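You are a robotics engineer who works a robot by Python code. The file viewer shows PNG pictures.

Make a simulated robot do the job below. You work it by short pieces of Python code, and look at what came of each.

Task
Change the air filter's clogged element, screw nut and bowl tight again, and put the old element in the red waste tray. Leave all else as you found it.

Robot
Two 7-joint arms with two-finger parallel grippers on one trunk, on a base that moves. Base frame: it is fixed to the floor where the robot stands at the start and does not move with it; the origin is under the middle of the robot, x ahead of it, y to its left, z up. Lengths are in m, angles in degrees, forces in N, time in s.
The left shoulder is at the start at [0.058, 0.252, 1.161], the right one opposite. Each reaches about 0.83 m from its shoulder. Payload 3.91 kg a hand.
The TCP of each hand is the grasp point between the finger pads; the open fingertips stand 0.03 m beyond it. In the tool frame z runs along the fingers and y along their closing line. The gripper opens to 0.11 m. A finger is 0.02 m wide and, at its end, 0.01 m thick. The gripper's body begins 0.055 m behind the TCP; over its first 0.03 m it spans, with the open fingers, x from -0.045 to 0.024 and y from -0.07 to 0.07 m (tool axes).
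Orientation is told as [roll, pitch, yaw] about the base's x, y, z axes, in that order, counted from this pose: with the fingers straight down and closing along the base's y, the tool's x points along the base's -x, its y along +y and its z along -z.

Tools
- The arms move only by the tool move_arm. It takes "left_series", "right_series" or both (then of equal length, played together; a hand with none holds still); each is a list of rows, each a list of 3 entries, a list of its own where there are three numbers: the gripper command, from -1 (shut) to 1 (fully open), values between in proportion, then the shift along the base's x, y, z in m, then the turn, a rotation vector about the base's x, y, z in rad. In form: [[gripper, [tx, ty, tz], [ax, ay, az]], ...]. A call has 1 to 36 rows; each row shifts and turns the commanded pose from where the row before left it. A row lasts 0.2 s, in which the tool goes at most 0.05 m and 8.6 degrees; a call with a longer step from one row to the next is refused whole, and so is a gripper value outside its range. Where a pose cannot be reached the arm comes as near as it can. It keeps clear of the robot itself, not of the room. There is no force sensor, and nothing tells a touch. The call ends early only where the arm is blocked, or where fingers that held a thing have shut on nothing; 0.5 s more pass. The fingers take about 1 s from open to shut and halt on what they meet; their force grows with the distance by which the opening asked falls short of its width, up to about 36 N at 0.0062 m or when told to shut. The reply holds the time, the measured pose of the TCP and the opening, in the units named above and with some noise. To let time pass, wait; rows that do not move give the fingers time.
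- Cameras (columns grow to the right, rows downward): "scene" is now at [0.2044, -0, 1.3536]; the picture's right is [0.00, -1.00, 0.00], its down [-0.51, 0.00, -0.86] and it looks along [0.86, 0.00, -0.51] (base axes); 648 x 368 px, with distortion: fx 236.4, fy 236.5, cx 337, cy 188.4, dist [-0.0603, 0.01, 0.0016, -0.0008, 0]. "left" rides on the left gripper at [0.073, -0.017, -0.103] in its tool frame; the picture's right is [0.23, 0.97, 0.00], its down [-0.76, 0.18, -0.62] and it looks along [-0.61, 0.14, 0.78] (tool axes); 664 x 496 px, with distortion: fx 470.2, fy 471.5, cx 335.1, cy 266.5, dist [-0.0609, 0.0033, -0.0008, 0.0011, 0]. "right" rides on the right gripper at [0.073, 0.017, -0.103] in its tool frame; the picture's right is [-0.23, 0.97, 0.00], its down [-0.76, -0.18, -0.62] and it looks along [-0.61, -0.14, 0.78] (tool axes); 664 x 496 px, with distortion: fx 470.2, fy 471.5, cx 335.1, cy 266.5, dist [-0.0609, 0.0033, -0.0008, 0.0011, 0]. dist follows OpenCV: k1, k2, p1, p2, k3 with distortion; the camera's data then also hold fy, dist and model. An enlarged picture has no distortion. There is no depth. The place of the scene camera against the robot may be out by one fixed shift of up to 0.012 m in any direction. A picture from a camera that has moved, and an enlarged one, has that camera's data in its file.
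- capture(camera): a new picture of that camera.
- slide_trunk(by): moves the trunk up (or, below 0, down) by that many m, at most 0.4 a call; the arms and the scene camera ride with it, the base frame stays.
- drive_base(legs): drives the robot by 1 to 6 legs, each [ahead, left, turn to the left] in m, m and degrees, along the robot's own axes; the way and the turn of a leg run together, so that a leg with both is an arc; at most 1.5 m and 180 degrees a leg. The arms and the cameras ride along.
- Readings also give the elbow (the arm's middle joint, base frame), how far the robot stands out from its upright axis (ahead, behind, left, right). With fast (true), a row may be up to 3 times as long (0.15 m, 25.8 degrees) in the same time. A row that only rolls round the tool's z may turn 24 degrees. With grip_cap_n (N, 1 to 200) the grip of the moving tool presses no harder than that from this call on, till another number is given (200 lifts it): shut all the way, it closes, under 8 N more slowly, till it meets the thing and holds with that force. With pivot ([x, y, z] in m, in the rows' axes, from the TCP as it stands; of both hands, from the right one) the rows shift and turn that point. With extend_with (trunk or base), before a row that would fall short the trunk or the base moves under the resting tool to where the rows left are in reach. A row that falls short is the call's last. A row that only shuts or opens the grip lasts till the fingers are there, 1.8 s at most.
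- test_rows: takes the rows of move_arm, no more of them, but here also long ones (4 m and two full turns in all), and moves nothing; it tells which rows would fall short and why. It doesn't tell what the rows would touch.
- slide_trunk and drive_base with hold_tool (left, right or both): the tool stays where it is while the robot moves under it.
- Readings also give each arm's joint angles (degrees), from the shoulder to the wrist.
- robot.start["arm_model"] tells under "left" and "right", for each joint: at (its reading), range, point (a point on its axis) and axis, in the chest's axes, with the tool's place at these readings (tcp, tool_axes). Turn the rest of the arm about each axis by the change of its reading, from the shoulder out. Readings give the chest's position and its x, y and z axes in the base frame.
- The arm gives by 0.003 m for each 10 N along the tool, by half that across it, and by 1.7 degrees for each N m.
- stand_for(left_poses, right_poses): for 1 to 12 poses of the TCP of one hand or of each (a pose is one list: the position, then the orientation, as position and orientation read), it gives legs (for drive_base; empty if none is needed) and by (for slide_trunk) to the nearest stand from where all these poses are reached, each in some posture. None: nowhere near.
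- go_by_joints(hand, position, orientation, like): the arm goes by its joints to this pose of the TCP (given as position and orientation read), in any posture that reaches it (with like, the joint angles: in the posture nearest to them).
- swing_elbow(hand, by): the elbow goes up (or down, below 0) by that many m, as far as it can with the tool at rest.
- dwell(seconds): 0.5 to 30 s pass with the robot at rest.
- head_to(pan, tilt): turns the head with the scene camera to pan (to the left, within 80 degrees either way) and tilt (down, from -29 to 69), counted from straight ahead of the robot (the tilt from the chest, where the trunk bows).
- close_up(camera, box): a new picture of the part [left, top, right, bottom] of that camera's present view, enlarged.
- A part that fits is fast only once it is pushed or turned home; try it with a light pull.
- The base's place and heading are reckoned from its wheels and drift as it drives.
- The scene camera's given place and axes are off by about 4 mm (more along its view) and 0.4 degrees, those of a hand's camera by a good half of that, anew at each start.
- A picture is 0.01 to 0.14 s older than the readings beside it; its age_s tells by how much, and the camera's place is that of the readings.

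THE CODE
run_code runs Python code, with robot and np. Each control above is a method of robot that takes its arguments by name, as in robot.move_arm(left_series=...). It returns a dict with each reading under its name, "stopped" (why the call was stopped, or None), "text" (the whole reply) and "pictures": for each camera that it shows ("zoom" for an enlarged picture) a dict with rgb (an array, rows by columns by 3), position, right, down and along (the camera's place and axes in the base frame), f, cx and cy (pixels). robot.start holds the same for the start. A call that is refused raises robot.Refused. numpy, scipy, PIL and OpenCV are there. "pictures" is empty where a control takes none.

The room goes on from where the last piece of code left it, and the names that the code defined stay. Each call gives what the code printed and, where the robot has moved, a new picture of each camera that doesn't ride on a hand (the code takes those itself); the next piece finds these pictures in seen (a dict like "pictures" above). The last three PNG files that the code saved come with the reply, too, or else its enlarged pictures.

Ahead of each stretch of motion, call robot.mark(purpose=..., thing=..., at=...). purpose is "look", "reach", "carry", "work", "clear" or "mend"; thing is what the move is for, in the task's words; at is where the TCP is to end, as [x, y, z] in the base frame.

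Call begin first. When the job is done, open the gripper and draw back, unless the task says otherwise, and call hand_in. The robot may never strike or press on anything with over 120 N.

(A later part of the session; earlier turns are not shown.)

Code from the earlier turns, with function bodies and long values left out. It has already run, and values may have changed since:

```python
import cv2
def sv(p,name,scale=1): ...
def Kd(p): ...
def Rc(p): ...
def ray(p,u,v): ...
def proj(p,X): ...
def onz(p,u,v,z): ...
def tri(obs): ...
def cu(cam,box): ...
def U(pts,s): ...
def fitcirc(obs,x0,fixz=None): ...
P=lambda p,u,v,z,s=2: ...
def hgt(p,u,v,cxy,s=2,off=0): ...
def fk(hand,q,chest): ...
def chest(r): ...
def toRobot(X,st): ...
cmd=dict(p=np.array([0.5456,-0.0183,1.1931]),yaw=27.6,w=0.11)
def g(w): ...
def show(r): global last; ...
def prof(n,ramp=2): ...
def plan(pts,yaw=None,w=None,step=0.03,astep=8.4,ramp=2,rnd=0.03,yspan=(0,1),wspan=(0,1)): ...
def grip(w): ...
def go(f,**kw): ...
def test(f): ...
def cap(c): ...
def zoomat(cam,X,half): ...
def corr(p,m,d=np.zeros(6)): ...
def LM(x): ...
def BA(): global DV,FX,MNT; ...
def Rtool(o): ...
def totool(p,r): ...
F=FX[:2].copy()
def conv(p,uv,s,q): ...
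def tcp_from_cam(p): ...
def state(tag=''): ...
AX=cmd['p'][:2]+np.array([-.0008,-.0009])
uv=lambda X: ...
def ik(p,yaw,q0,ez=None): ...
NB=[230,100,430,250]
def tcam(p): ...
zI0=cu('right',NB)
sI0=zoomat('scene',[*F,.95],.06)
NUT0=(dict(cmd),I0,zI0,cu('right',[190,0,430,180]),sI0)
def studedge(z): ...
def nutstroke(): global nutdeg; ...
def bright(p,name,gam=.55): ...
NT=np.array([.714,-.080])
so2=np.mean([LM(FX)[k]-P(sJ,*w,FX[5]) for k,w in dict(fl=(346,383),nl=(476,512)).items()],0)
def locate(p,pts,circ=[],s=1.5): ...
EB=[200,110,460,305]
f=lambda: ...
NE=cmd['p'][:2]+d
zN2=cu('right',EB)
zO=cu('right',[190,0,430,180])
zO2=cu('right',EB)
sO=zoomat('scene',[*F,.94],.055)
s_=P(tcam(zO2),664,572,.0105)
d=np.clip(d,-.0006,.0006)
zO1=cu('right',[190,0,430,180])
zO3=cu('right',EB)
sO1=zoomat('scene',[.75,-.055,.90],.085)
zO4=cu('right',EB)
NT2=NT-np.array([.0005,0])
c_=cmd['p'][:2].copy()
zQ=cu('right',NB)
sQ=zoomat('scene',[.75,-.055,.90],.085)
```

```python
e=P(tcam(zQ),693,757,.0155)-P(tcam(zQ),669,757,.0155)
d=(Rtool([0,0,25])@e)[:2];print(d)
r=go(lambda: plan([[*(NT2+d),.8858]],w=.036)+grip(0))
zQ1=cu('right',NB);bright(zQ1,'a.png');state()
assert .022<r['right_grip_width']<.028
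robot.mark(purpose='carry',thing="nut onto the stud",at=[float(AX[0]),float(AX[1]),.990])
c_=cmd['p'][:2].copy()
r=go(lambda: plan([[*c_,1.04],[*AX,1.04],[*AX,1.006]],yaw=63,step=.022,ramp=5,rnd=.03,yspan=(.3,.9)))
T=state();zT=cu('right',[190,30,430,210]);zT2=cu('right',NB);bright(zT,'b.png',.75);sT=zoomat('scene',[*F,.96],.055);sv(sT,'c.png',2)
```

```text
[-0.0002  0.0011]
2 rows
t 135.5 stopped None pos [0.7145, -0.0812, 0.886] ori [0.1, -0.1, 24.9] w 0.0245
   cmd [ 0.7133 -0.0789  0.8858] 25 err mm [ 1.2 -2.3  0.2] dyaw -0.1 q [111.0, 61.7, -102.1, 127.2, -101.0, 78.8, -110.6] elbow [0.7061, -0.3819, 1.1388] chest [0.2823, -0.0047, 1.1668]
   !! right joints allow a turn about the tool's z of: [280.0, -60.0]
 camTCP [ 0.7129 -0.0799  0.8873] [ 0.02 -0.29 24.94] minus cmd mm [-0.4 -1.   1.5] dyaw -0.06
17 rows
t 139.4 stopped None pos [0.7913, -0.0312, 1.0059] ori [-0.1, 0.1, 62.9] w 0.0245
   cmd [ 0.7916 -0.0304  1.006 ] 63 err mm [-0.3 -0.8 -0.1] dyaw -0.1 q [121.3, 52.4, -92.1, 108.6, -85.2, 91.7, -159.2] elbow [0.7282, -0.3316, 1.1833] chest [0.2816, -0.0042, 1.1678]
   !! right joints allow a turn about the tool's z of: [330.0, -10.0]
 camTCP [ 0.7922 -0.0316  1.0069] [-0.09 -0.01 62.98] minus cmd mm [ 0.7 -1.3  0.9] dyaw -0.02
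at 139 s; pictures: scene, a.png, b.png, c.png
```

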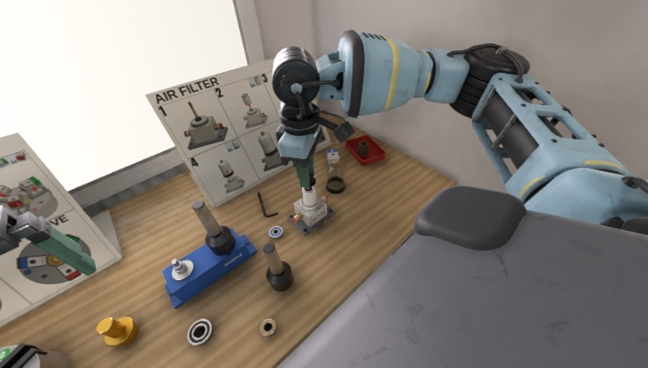

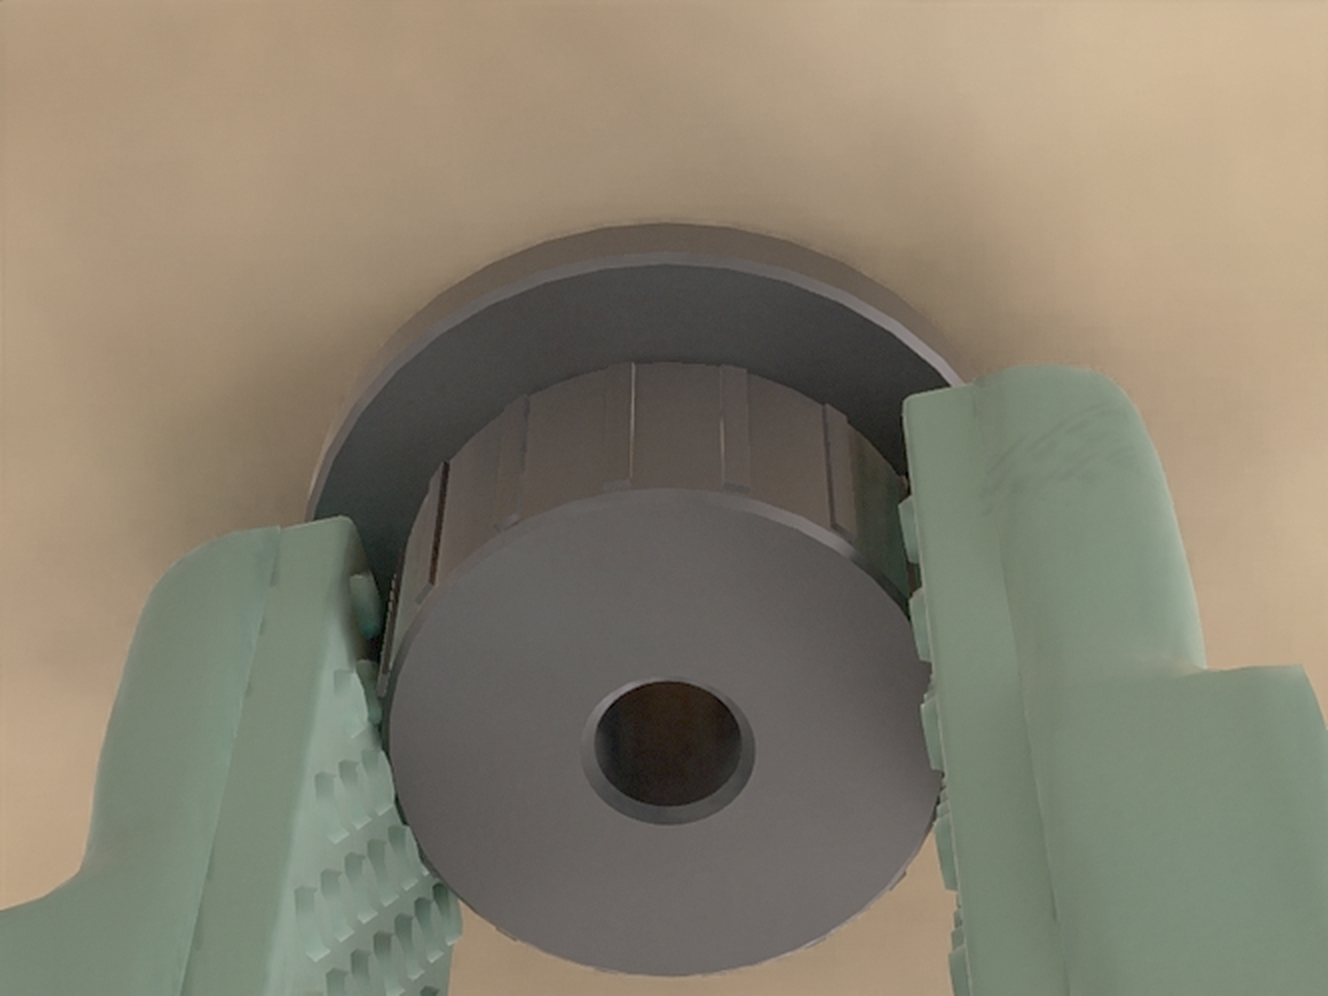

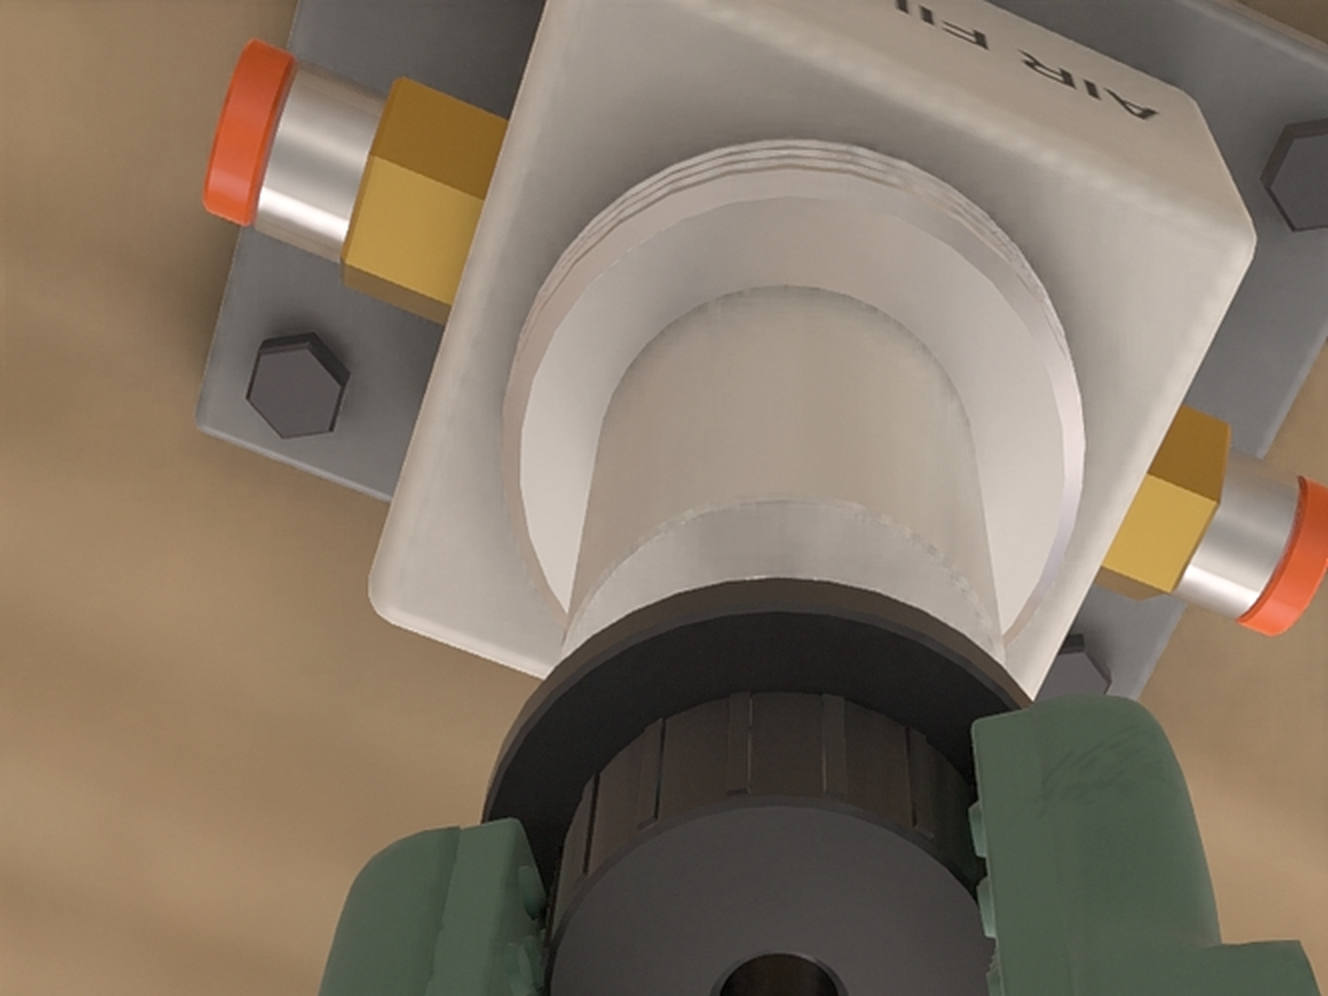

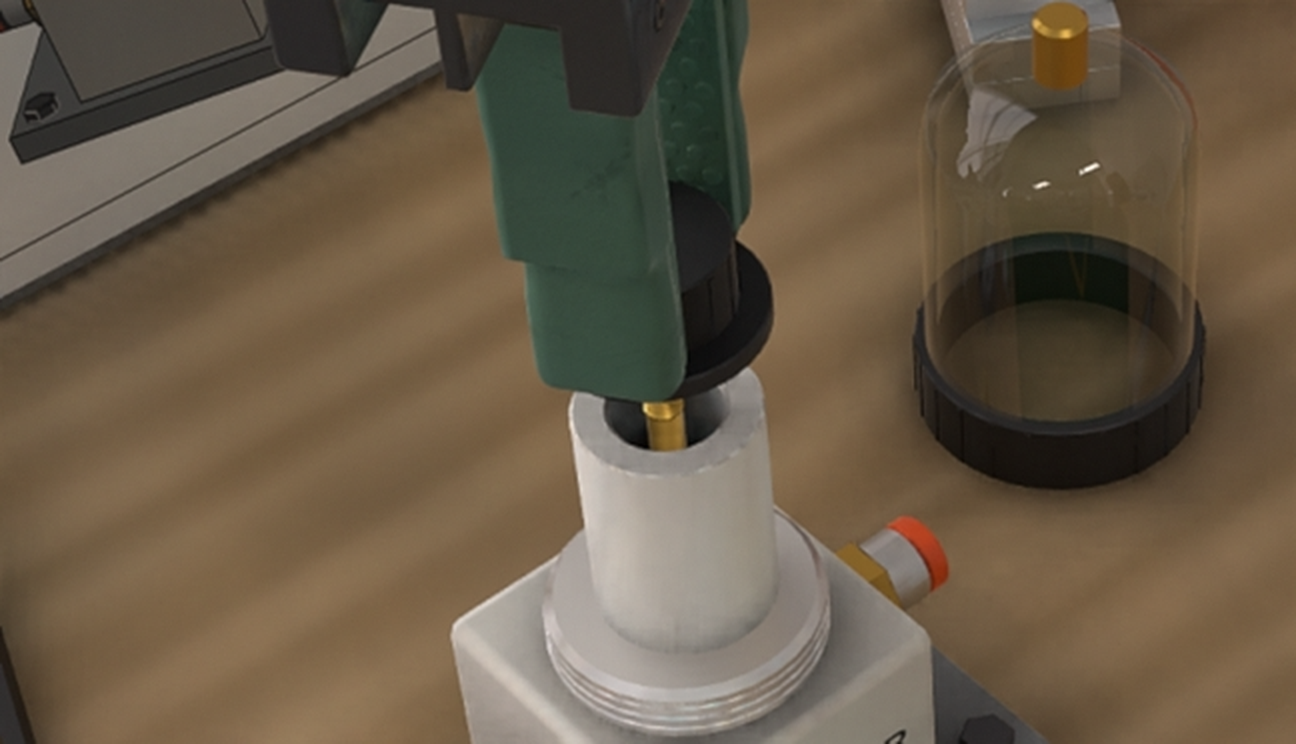

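```python
t0=tcam(NUT0[3]);t1=tcam(zT)
def cen(t,l,rr,top,z):
    a_,b_=P(t,*l,z),P(t,*rr,z);c_=P(t,*top,z);R_=np.linalg.norm(a_-b_)/2
    e1=(b_-a_)/2/R_;e2=np.array([e1[1],-e1[0],0]);m=(a_+b_)/2
    return m+e2*((c_-m)@e2-R_),R_
print(cen(t0,(491,725),(1077,725),(785,443),.0725),cen(t0,(494,720),(1078,720),(786,440),.0734))
for z in(.0905,.0917,.093): print(cen(t1,(520,452),(1066,452),(793,197),z))
# bolt check (yaw 65 reference, fr bolt at (257,606), nut 0.9 mm up)
b0=P(t0,257,606,.9881-.865);b1=P(t1,296,390,1.0064-.865)
print(Rtool([0,0,65.0])@b0,Rtool([0,0,62.95])@b1)
print('nut',P(tcam(zI0),667,757,.015),P(tcam(zQ1),668,750,.0155))
# scene: flange's right edge against the stud
q=sT;X=hgt(q,664,405,FX[:2]-so2[:2])[0];print('stud',X)
o_,r_=ray(q,773.5/2,305/2);h=r_[:2]/np.linalg.norm(r_[:2]);print('flange right edge from stud axis',np.cross(h,X[:2]-o_[:2]))
o_,r_=ray(sI0,550/2,358/2);h=r_[:2]/np.linalg.norm(r_[:2]);o2,r2=ray(sI0,767/2,355/2);print('flange radius',np.arccos(h@r2[:2]/np.linalg.norm(r2[:2]))*np.linalg.norm(X[:2]-o_[:2])/2)
```

```text
(array([0.0017, 0.0005, 0.0725]), np.float64(0.02123002340322129)) (array([0.0016, 0.0006, 0.0734]), np.float64(0.021238693172838476))
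(array([0.0019, 0.0011, 0.0905]), np.float64(0.021038315469429122))
(array([0.0014, 0.001 , 0.0917]), np.float64(0.02116875672245347))
(array([0.0009, 0.0009, 0.093 ]), np.float64(0.021310068079896508))
[ 0.0417 -0.0246 -0.1231] [ 0.0413 -0.0242 -0.1414]
nut [0.001  0.0002 0.015 ] [0.0011 0.0003 0.0155]
stud [ 0.7887 -0.0339  0.9544]
flange right edge from stud axis 0.017823129111882045
flange radius 0.017441047120006863
at 139 s; pictures: none, as the robot has not moved
```

```python
AX2=AX+np.array([-.0003,.0004])
r=go(lambda: plan([[*AX2,1.003],[*AX2,.9890]],step=.004,ramp=1,rnd=.001))
T1=state();zT3=cu('right',NB);bright(zT3,'a.png');sT1=zoomat('scene',[*F,.96],.055);sv(sT1,'c.png',2)
```

```text
6 rows
t 140.7 stopped None pos [0.7897, -0.0312, 0.9899] ori [0.0, 0.1, 63.0] w 0.0245
   cmd [ 0.7913 -0.03    0.989 ] 63 err mm [-1.6 -1.2  0.9] dyaw 0.0 q [119.6, 52.5, -92.7, 108.9, -86.7, 90.3, -159.2] elbow [0.7251, -0.3338, 1.1752] chest [0.2813, -0.0042, 1.1679]
   !! right joints allow a turn about the tool's z of: [330.0, -10.0]
 camTCP [ 0.7911 -0.0318  0.9913] [-0.08 -0.04 63.01] minus cmd mm [-0.1 -1.8  2.3] dyaw 0.01
at 141 s; pictures: scene, a.png, c.png
```

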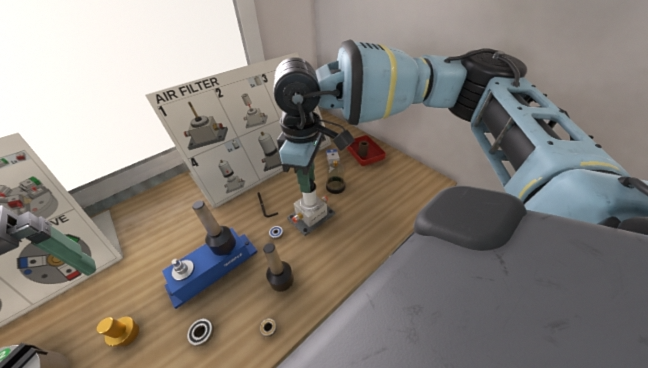

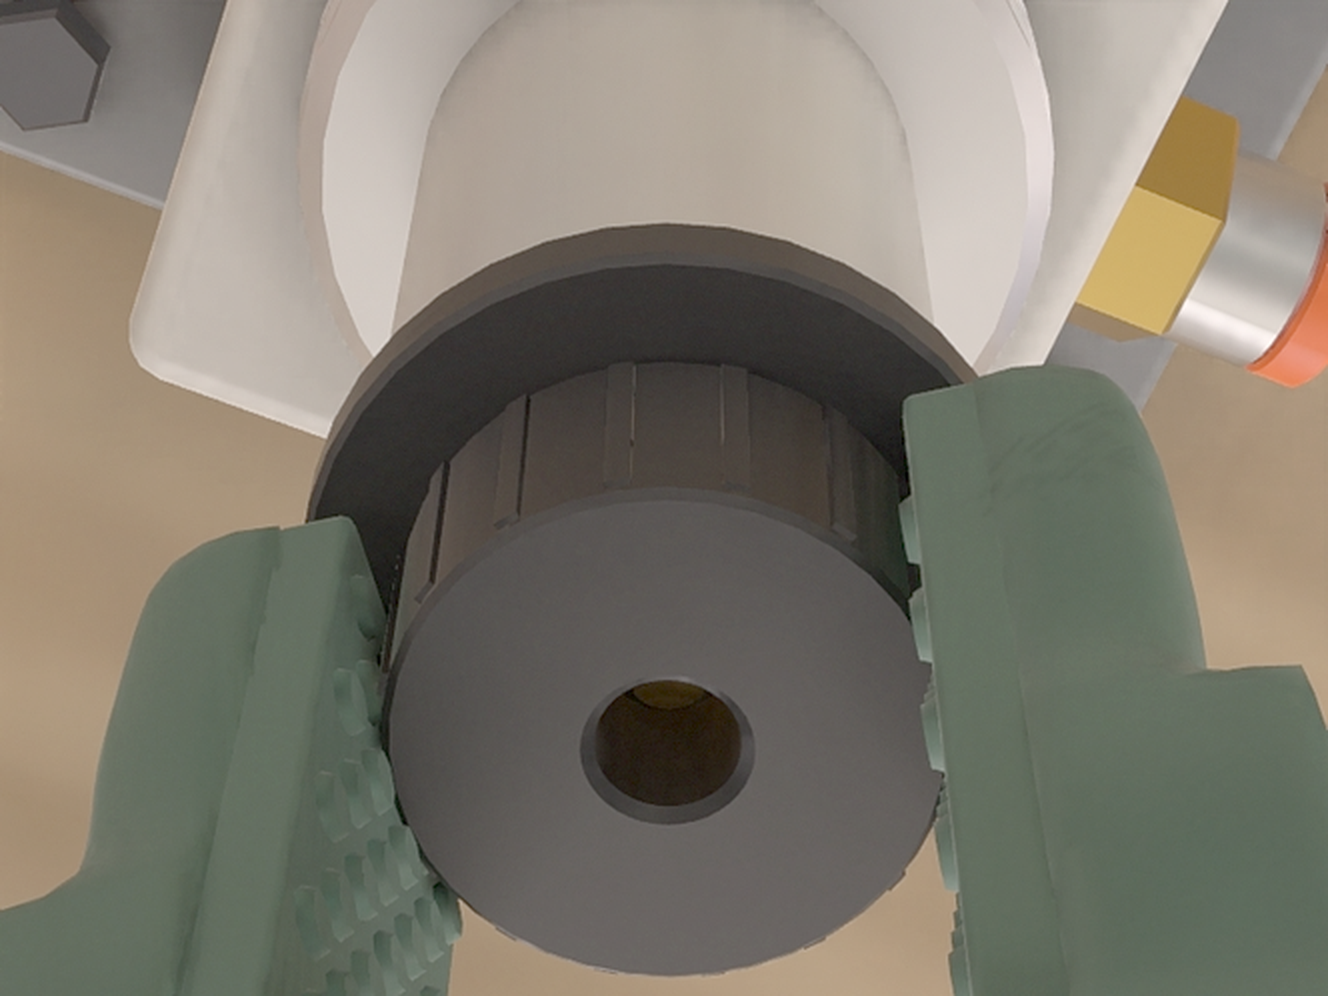

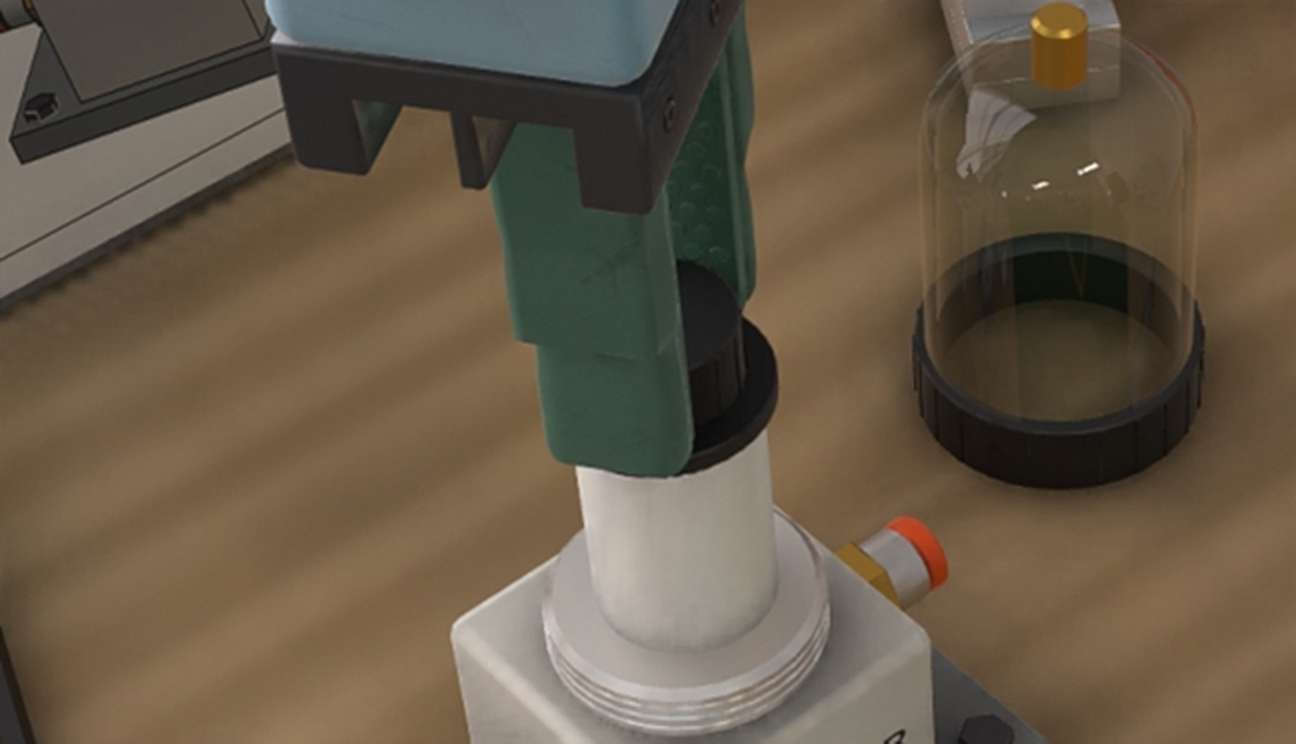

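```python
robot.mark(purpose='work',thing="nut (screw on)",at=[float(AX[0]),float(AX[1]),.988])
r=go(lambda: plan([[*AX,.9882]],yaw=-258,ramp=4,astep=13))
state();zU=cu('right',NB);bright(zU,'a.png')
```

```text
29 rows
t 146.8 stopped None pos [0.7916, -0.0305, 0.9902] ori [0.0, -0.1, 102.0] w 0.0245
   cmd [ 0.7916 -0.0304  0.9882] -258 err mm [ 0.  -0.1  2. ] dyaw 0.0 q [127.4, 52.2, -101.1, 109.1, -83.3, 86.2, 161.5] elbow [0.7248, -0.3349, 1.1963] chest [0.2827, -0.0045, 1.1622]
   !! right joints allow a turn about the tool's z of: [10.0, -330.0]
 camTCP [ 0.7911 -0.0314  0.9913] [  0.03  -0.12 101.99] minus cmd mm [-0.5 -1.   3.1] dyaw -0.01
at 147 s; pictures: scene, a.png
```

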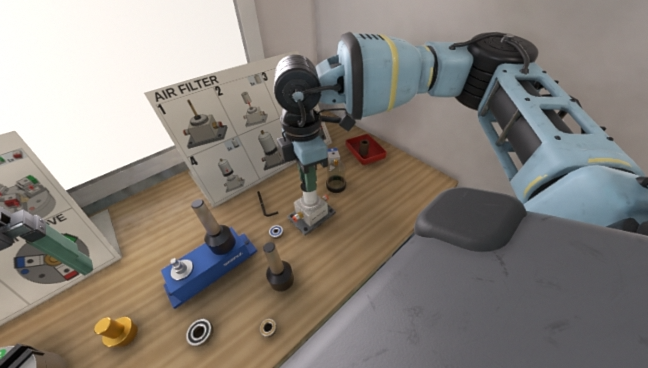

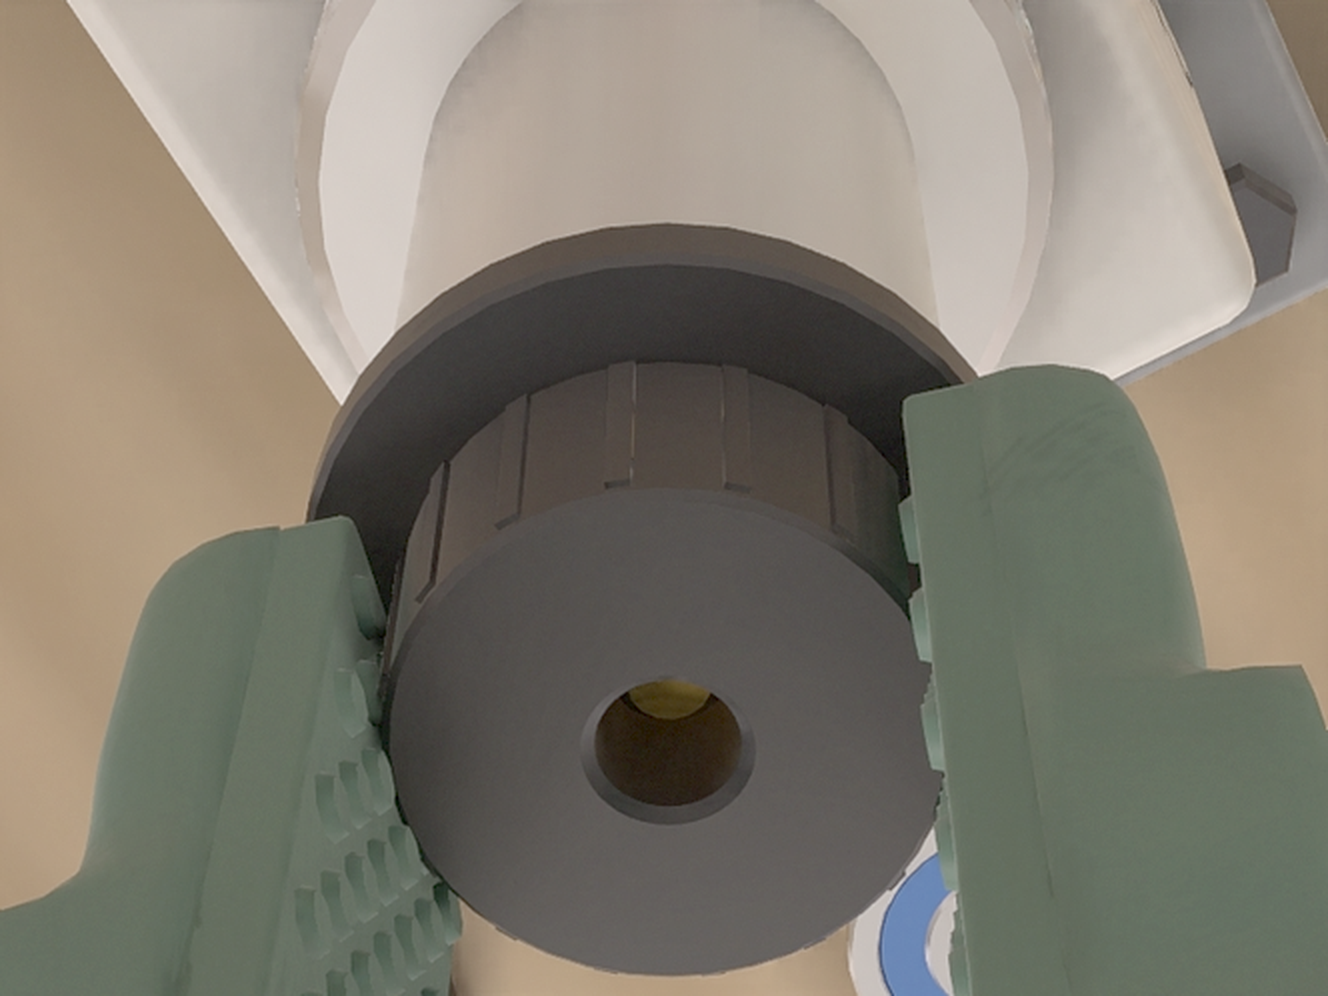

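```python
def up2(z): return cv2.resize(np.asarray(z['rgb']).astype(np.uint8),None,fx=2,fy=2,interpolation=cv2.INTER_CUBIC)
def hole(z):
    b=cv2.GaussianBlur(up2(z)[...,2].astype(np.float32),(0,0),2)
    tp=cv2.GaussianBlur(up2(zQ1)[...,2].astype(np.float32),(0,0),2)[640:860,548:788]
    m=cv2.matchTemplate(b[560:980,450:890],tp,cv2.TM_CCOEFF_NORMED);_,sc,_,(x,y)=cv2.minMaxLoc(m)
    return x+450+120,y+560+110,round(sc,2)
print(hole(zI0),hole(zU),hole(zQ))
def nutgrab(yaw):
    r=go(lambda: grip(.042)+plan([[*AX,cmd['p'][2]+.0006]],yaw=yaw,ramp=2,astep=22))
    h=hole(cu('right',NB));print('hole',h);assert h[2]>.7 and abs(h[1]-755)<60 and abs(h[0]-668)<45
    dz=(h[1]-755)/12000 if abs(h[1]-755)>12 else 0
    r=go(lambda: (plan([[*AX,cmd['p'][2]+dz]],w=.038) if dz else [])+grip(0))
    assert .022<r['right_grip_width']<.028
    a=cu('right',NB);print('hole',hole(a));return a
for i in range(2):
    a=nutgrab(63)
    r=go(lambda: plan([[*AX,cmd['p'][2]-.0013]],yaw=-252,ramp=3,astep=14))
    b=cu('right',NB);bright(a,'a.png');bright(b,'b.png');state()
    if r['stopped']: break
```

```text
(664, 762, 0.81) (667, 750, 0.98) (693, 757, 0.99)
18 rows
t 151.0 stopped None pos [0.7922, -0.0311, 0.9882] ori [0.1, -0.2, 63.1] w 0.0417
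   cmd [ 0.7916 -0.0304  0.9888] 63 err mm [ 0.6 -0.7 -0.6] dyaw 0.1 q [120.5, 52.7, -93.5, 109.1, -86.4, 89.6, -159.1] elbow [0.7264, -0.3338, 1.1753] chest [0.2828, -0.0046, 1.165]
   !! right joints allow a turn about the tool's z of: [330.0, -10.0]
hole (666, 758, 0.97)
1 rows
t 151.5 stopped None pos [0.7922, -0.031, 0.9882] ori [0.1, -0.2, 63.1] w 0.0247
   cmd [ 0.7916 -0.0304  0.9888] 63 err mm [ 0.6 -0.6 -0.6] dyaw 0.1 q [120.5, 52.7, -93.5, 109.1, -86.4, 89.6, -159.2] elbow [0.7264, -0.3338, 1.1753] chest [0.2828, -0.0046, 1.165]
   !! right joints allow a turn about the tool's z of: [330.0, -10.0]
hole (664, 756, 0.96)
26 rows
t 157.1 stopped None pos [0.7909, -0.031, 0.9874] ori [0.1, -0.2, 107.9] w 0.0247
   cmd [ 0.7916 -0.0304  0.9875] -252 err mm [-0.7 -0.6 -0.1] dyaw -0.1 q [124.6, 52.2, -99.8, 108.9, -84.6, 86.2, 155.6] elbow [0.7265, -0.3335, 1.1959] chest [0.2819, -0.0038, 1.1684]
   !! right joints allow a turn about the tool's z of: [10.0, -320.0]
 camTCP [ 0.7918 -0.0307  0.989 ] [  0.11  -0.16 107.92] minus cmd mm [ 0.3 -0.3  1.5] dyaw -0.08
18 rows
t 161.4 stopped None pos [0.7911, -0.0317, 0.9868] ori [0.1, -0.2, 62.9] w 0.0422
   cmd [ 0.7916 -0.0304  0.9881] 63 err mm [-0.5 -1.3 -1.3] dyaw -0.1 q [121.0, 52.7, -94.0, 109.1, -86.3, 89.4, -159.0] elbow [0.7272, -0.3365, 1.1766] chest [0.2819, -0.0026, 1.1629]
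   !! right joints allow a turn about the tool's z of: [330.0, -10.0]
hole (667, 765, 0.9)
1 rows
t 162.0 stopped None pos [0.7914, -0.03, 0.9887] ori [0.1, -0.3, 62.9] w 0.0243
   cmd [ 0.7916 -0.0304  0.9881] 63 err mm [-0.2  0.4  0.6] dyaw -0.1 q [121.2, 52.7, -93.9, 109.1, -86.2, 89.5, -159.0] elbow [0.7286, -0.3316, 1.177] chest [0.2816, -0.0026, 1.163]
   !! right joints allow a turn about the tool's z of: [330.0, -10.0]
hole (661, 743, 0.87)
26 rows
t 167.6 stopped None pos [0.7912, -0.0303, 0.9872] ori [0.0, -0.3, 107.7] w 0.0242
   cmd [ 0.7916 -0.0304  0.9868] -252 err mm [-0.4  0.1  0.4] dyaw -0.3 q [125.6, 52.1, -101.0, 108.9, -84.1, 85.4, 155.7] elbow [0.7276, -0.3336, 1.1994] chest [0.2822, -0.0045, 1.1673]
   !! right joints allow a turn about the tool's z of: [10.0, -320.0]
 camTCP [ 0.7907 -0.0308  0.9888] [  0.04  -0.24 107.72] minus cmd mm [-0.9 -0.4  2. ] dyaw -0.28
at 168 s; pictures: scene, a.png, b.png
```

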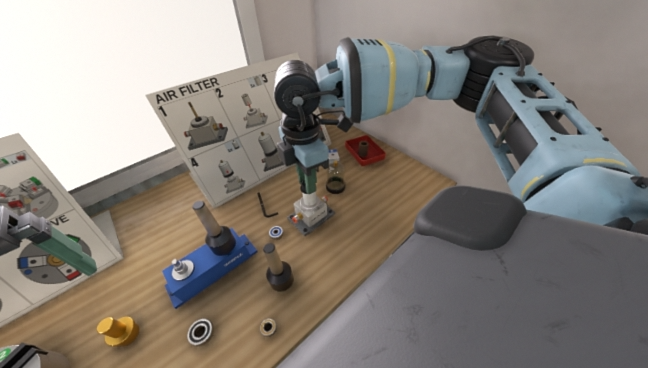

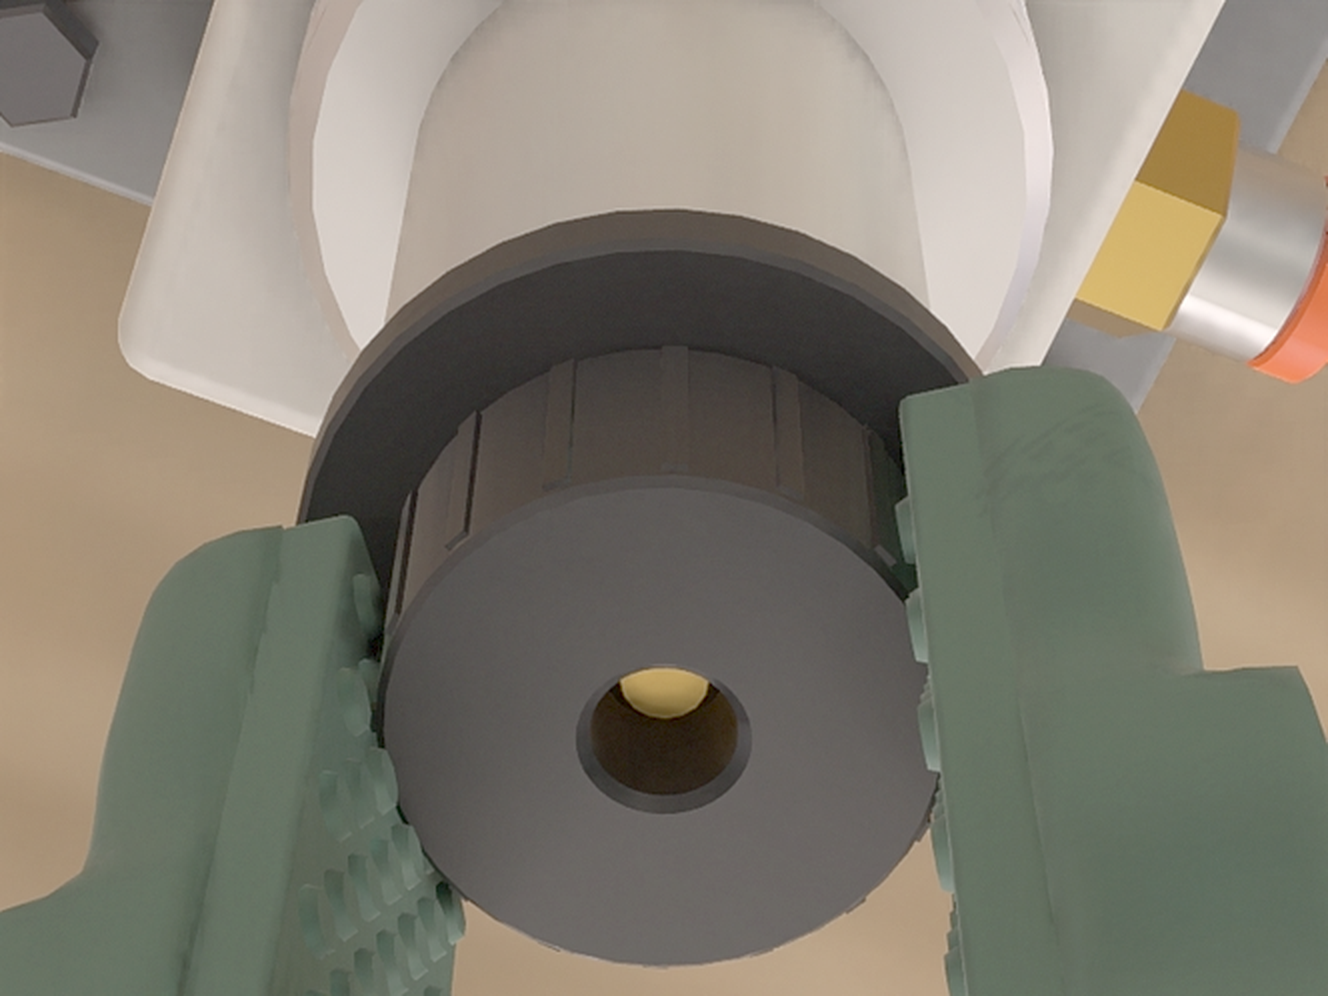

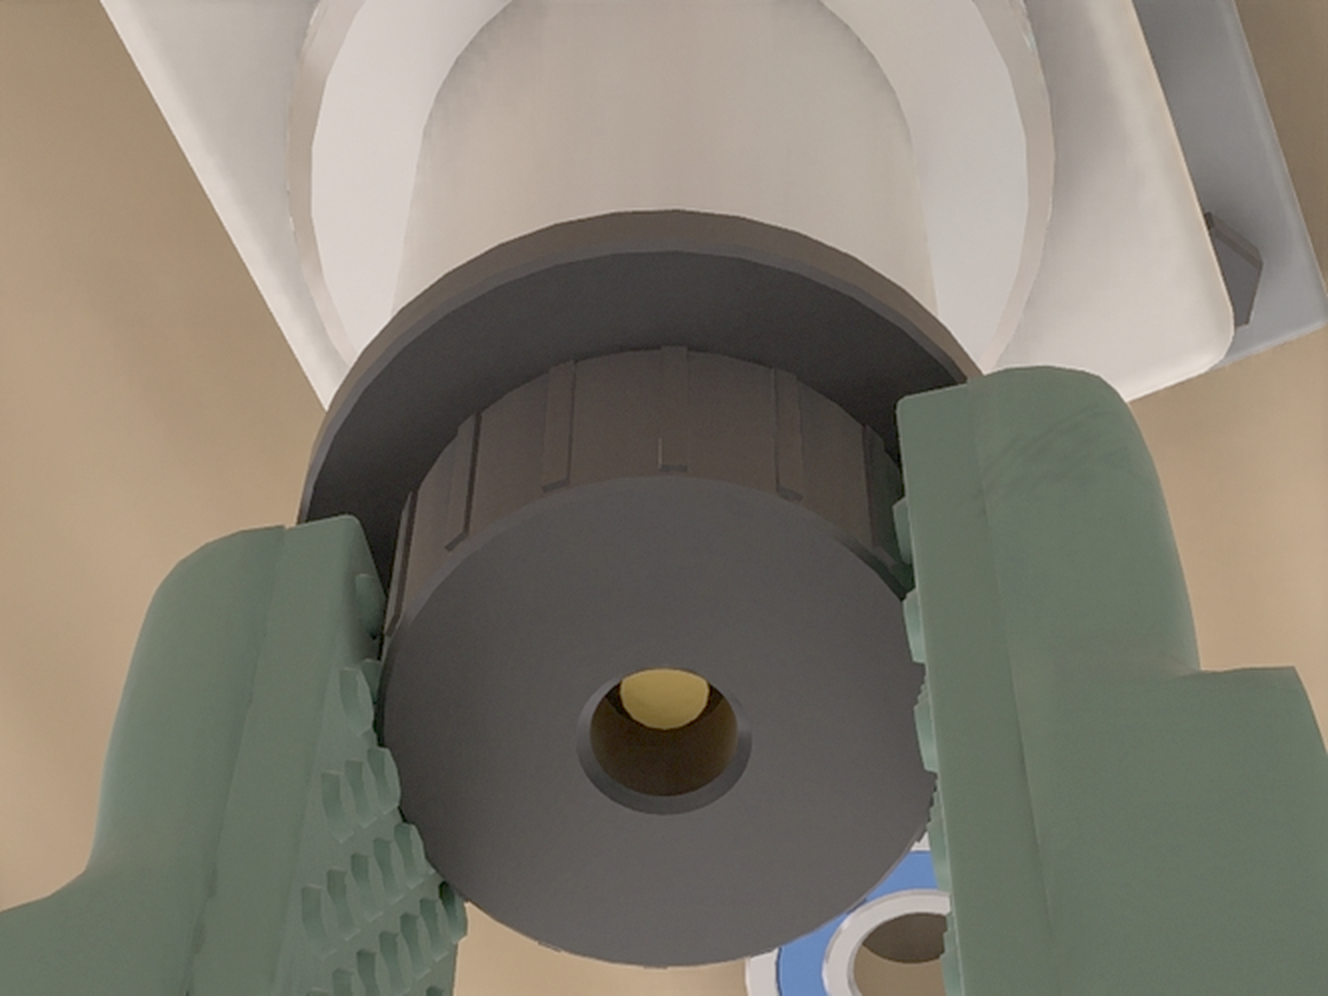

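```python
cmd_z=cmd['p'][2]
r=go(lambda: grip(.042)+plan([[*AX,.9865]],yaw=-40,ramp=2,astep=22))
h=hole(cu('right',NB));print(h);assert abs(h[1]-760)<25
r=go(lambda: grip(0));assert .022<r['right_grip_width']<.028
W0=cu('right',NB);bright(W0,'a.png');state()
r=go(lambda: plan([[*AX,.9861]],yaw=-140,ramp=3,astep=10))
W1=cu('right',NB);bright(W1,'b.png');state();sW1=zoomat('scene',[*F,.95],.055);sv(sW1,'c.png',2)
```

```text
13 rows
t 170.8 stopped None pos [0.791, -0.0319, 0.9846] ori [0.0, -0.3, -39.9] w 0.0421
   cmd [ 0.7916 -0.0304  0.9865] -40 err mm [-0.6 -1.5 -1.9] dyaw 0.1 q [122.0, 52.5, -95.8, 109.2, -86.1, 88.5, -56.1] elbow [0.7282, -0.3339, 1.1803] chest [0.2816, -0.0037, 1.1642]
   !! right joints allow a turn about the tool's z of: [230.0, -110.0]
(664, 799, 0.74)
Traceback (most recent call last):
  File "code52", line 4, in <module>
    h=hole(cu('right',NB));print(h);assert abs(h[1]-760)<25
                                           ^^^^^^^^^^^^^^^^
AssertionError
at 171 s; pictures: scene, 259_zoom.png
```

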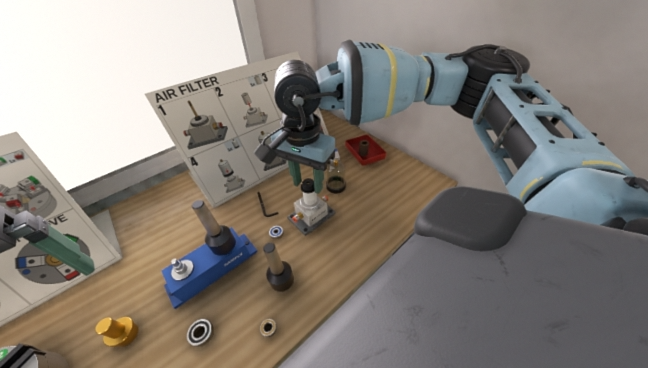

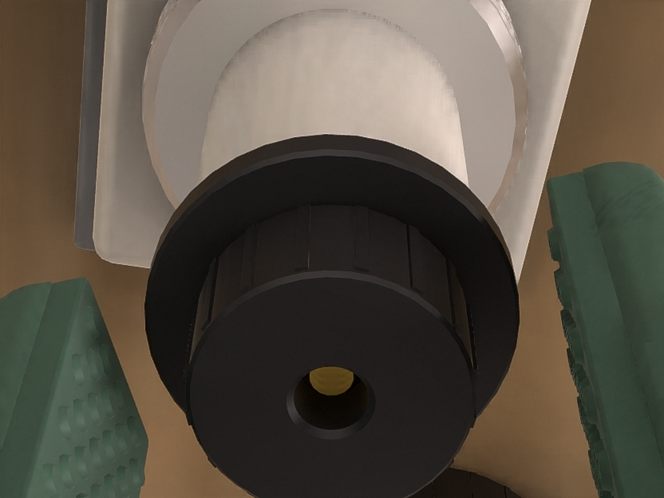

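```python
state()
r=go(lambda: plan([[*AX,.989]],w=.039,step=.0015,ramp=1)+grip(0));assert .022<r['right_grip_width']<.028
W0=cu('right',NB);bright(W0,'a.png');state()
r=go(lambda: plan([[*AX,.9886]],yaw=-140,ramp=3,astep=10))
W1=cu('right',NB);bright(W1,'b.png');state();sW1=zoomat('scene',[*F,.95],.055);sv(sW1,'c.png',2)
```

```text
camTCP [ 0.7911 -0.0311  0.9856] [ -0.05  -0.15 -39.91] minus cmd mm [-0.4 -0.7 -0.9] dyaw 0.09
3 rows
t 171.9 stopped None pos [0.7914, -0.0316, 0.9864] ori [-0.2, -0.2, -40.0] w 0.0243
   cmd [ 0.7916 -0.0304  0.989 ] -40 err mm [-0.2 -1.2 -2.6] dyaw 0.0 q [122.2, 52.5, -95.7, 109.0, -85.8, 88.9, -56.2] elbow [0.7286, -0.3344, 1.1825] chest [0.2815, -0.0039, 1.1642]
   !! right joints allow a turn about the tool's z of: [230.0, -110.0]
 camTCP [ 0.7912 -0.032   0.9881] [ -0.13  -0.17 -39.92] minus cmd mm [-0.4 -1.6 -0.9] dyaw 0.08
14 rows
t 175.2 stopped None pos [0.7901, -0.0323, 0.9864] ori [0.0, -0.2, -140.2] w 0.0242
   cmd [ 0.7916 -0.0304  0.9886] -140 err mm [-1.5 -1.9 -2.2] dyaw -0.2 q [122.7, 52.2, -97.6, 108.8, -85.5, 87.7, 43.8] elbow [0.7236, -0.3322, 1.1895] chest [0.282, -0.0061, 1.1687]
   !! right joints allow a turn about the tool's z of: [130.0, -210.0]
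 camTCP [ 0.7907 -0.0323  0.9876] [   0.06   -0.4  -140.16] minus cmd mm [-0.9 -2.  -1. ] dyaw -0.16
at 175 s; pictures: scene, a.png, b.png, c.png
```

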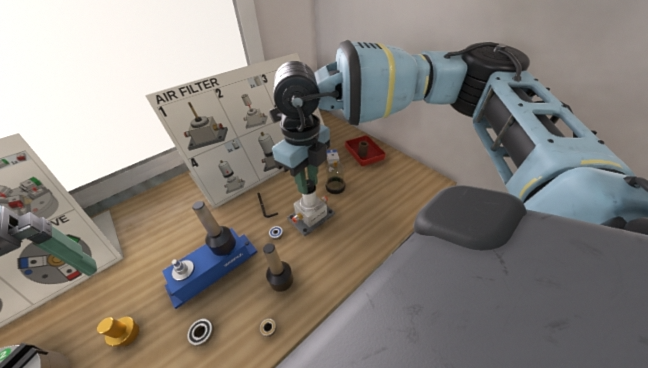

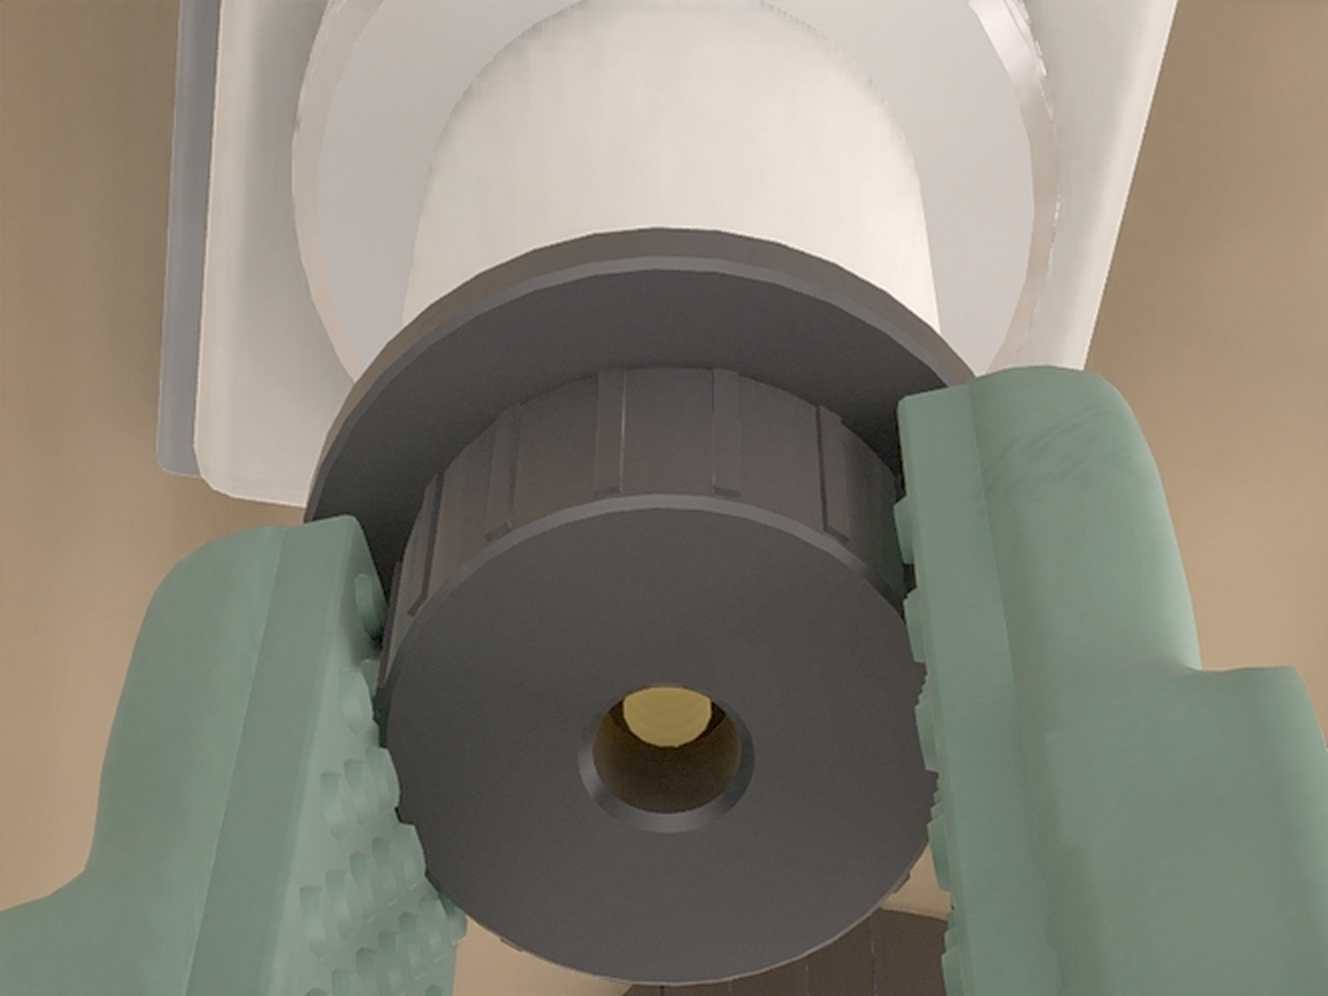

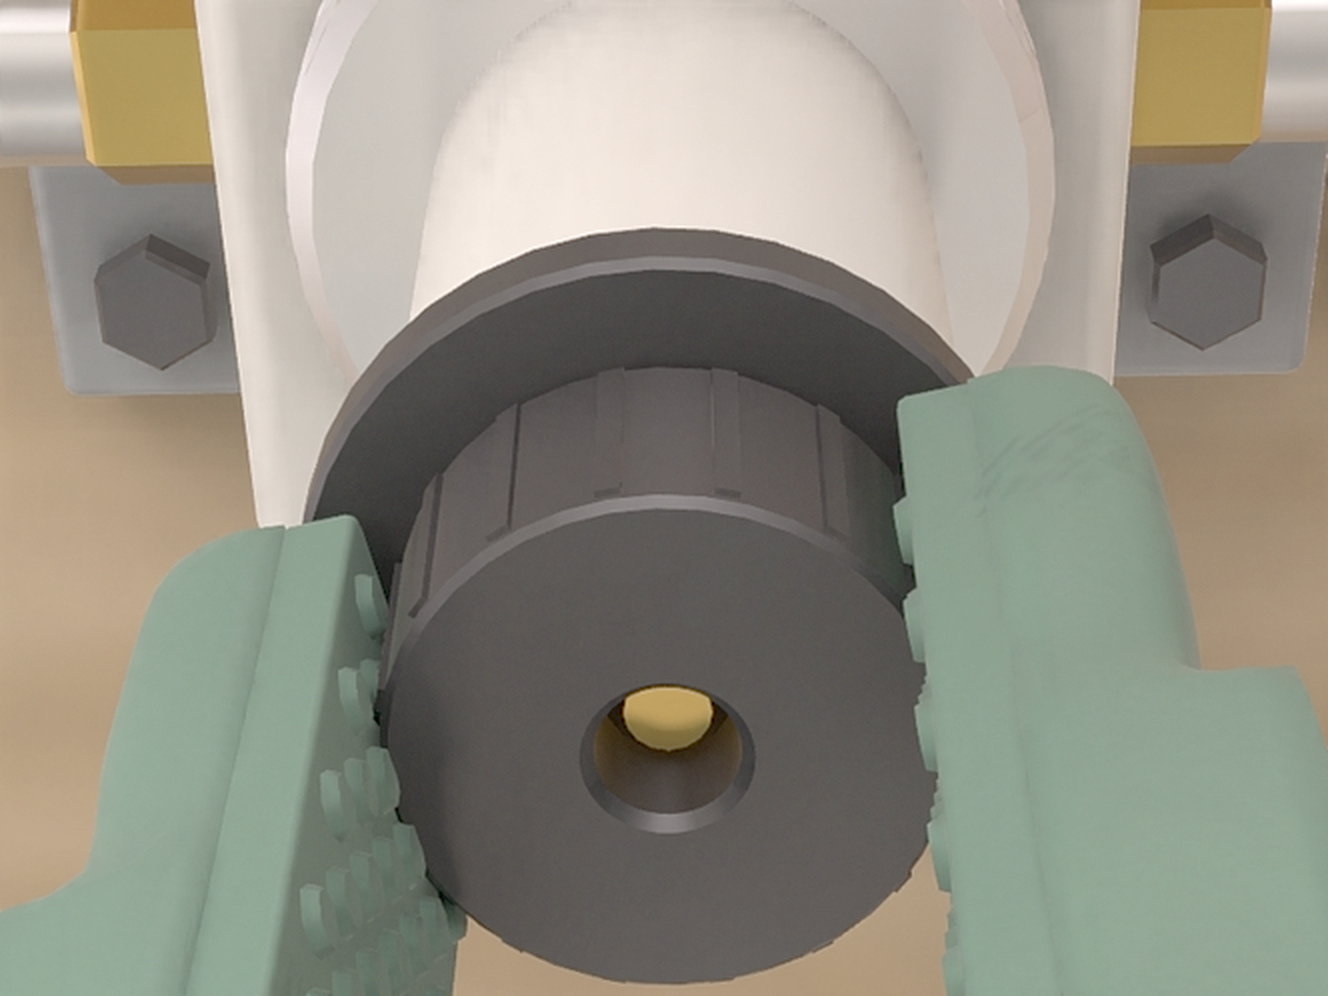

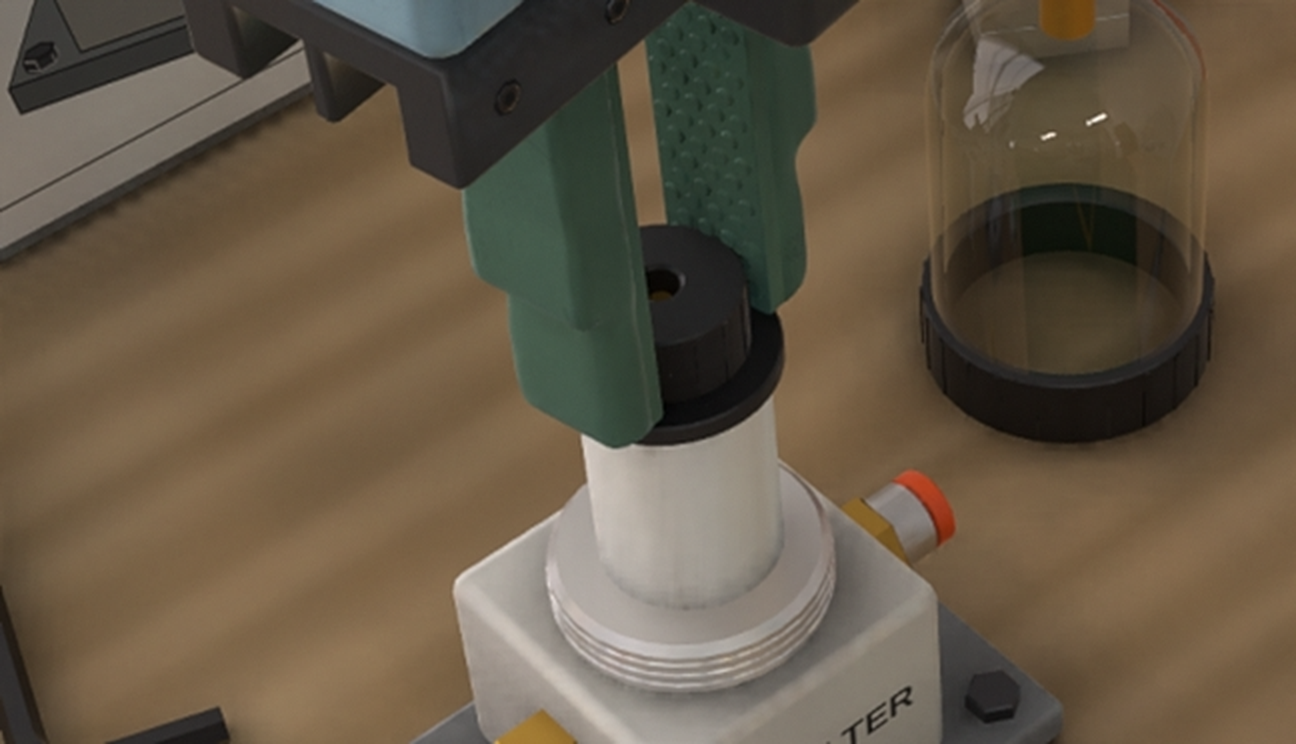

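```python
robot.mark(purpose='work',thing="nut (tighten)",at=[float(AX[0]),float(AX[1]),.987])
r=go(lambda: plan([[*AX,.9884]],yaw=-176,ramp=1,astep=5))
W2=cu('right',NB);bright(W2,'b.png');state();
```

```text
9 rows
t 177.2 stopped None pos [0.7902, -0.032, 0.9864] ori [0.1, -0.2, -175.6] w 0.0242
   cmd [ 0.7916 -0.0304  0.9884] -176 err mm [-1.4 -1.6 -2. ] dyaw 0.4 q [124.4, 52.2, -99.0, 108.9, -84.6, 87.1, 79.2] elbow [0.7284, -0.3325, 1.1915] chest [0.2826, -0.0053, 1.166]
   !! right joints allow a turn about the tool's z of: [90.0, -250.0]
 camTCP [ 0.7902 -0.0324  0.9879] [   0.2    -0.13 -175.44] minus cmd mm [-1.4 -2.  -0.5] dyaw 0.56
at 177 s; pictures: scene, b.png
```

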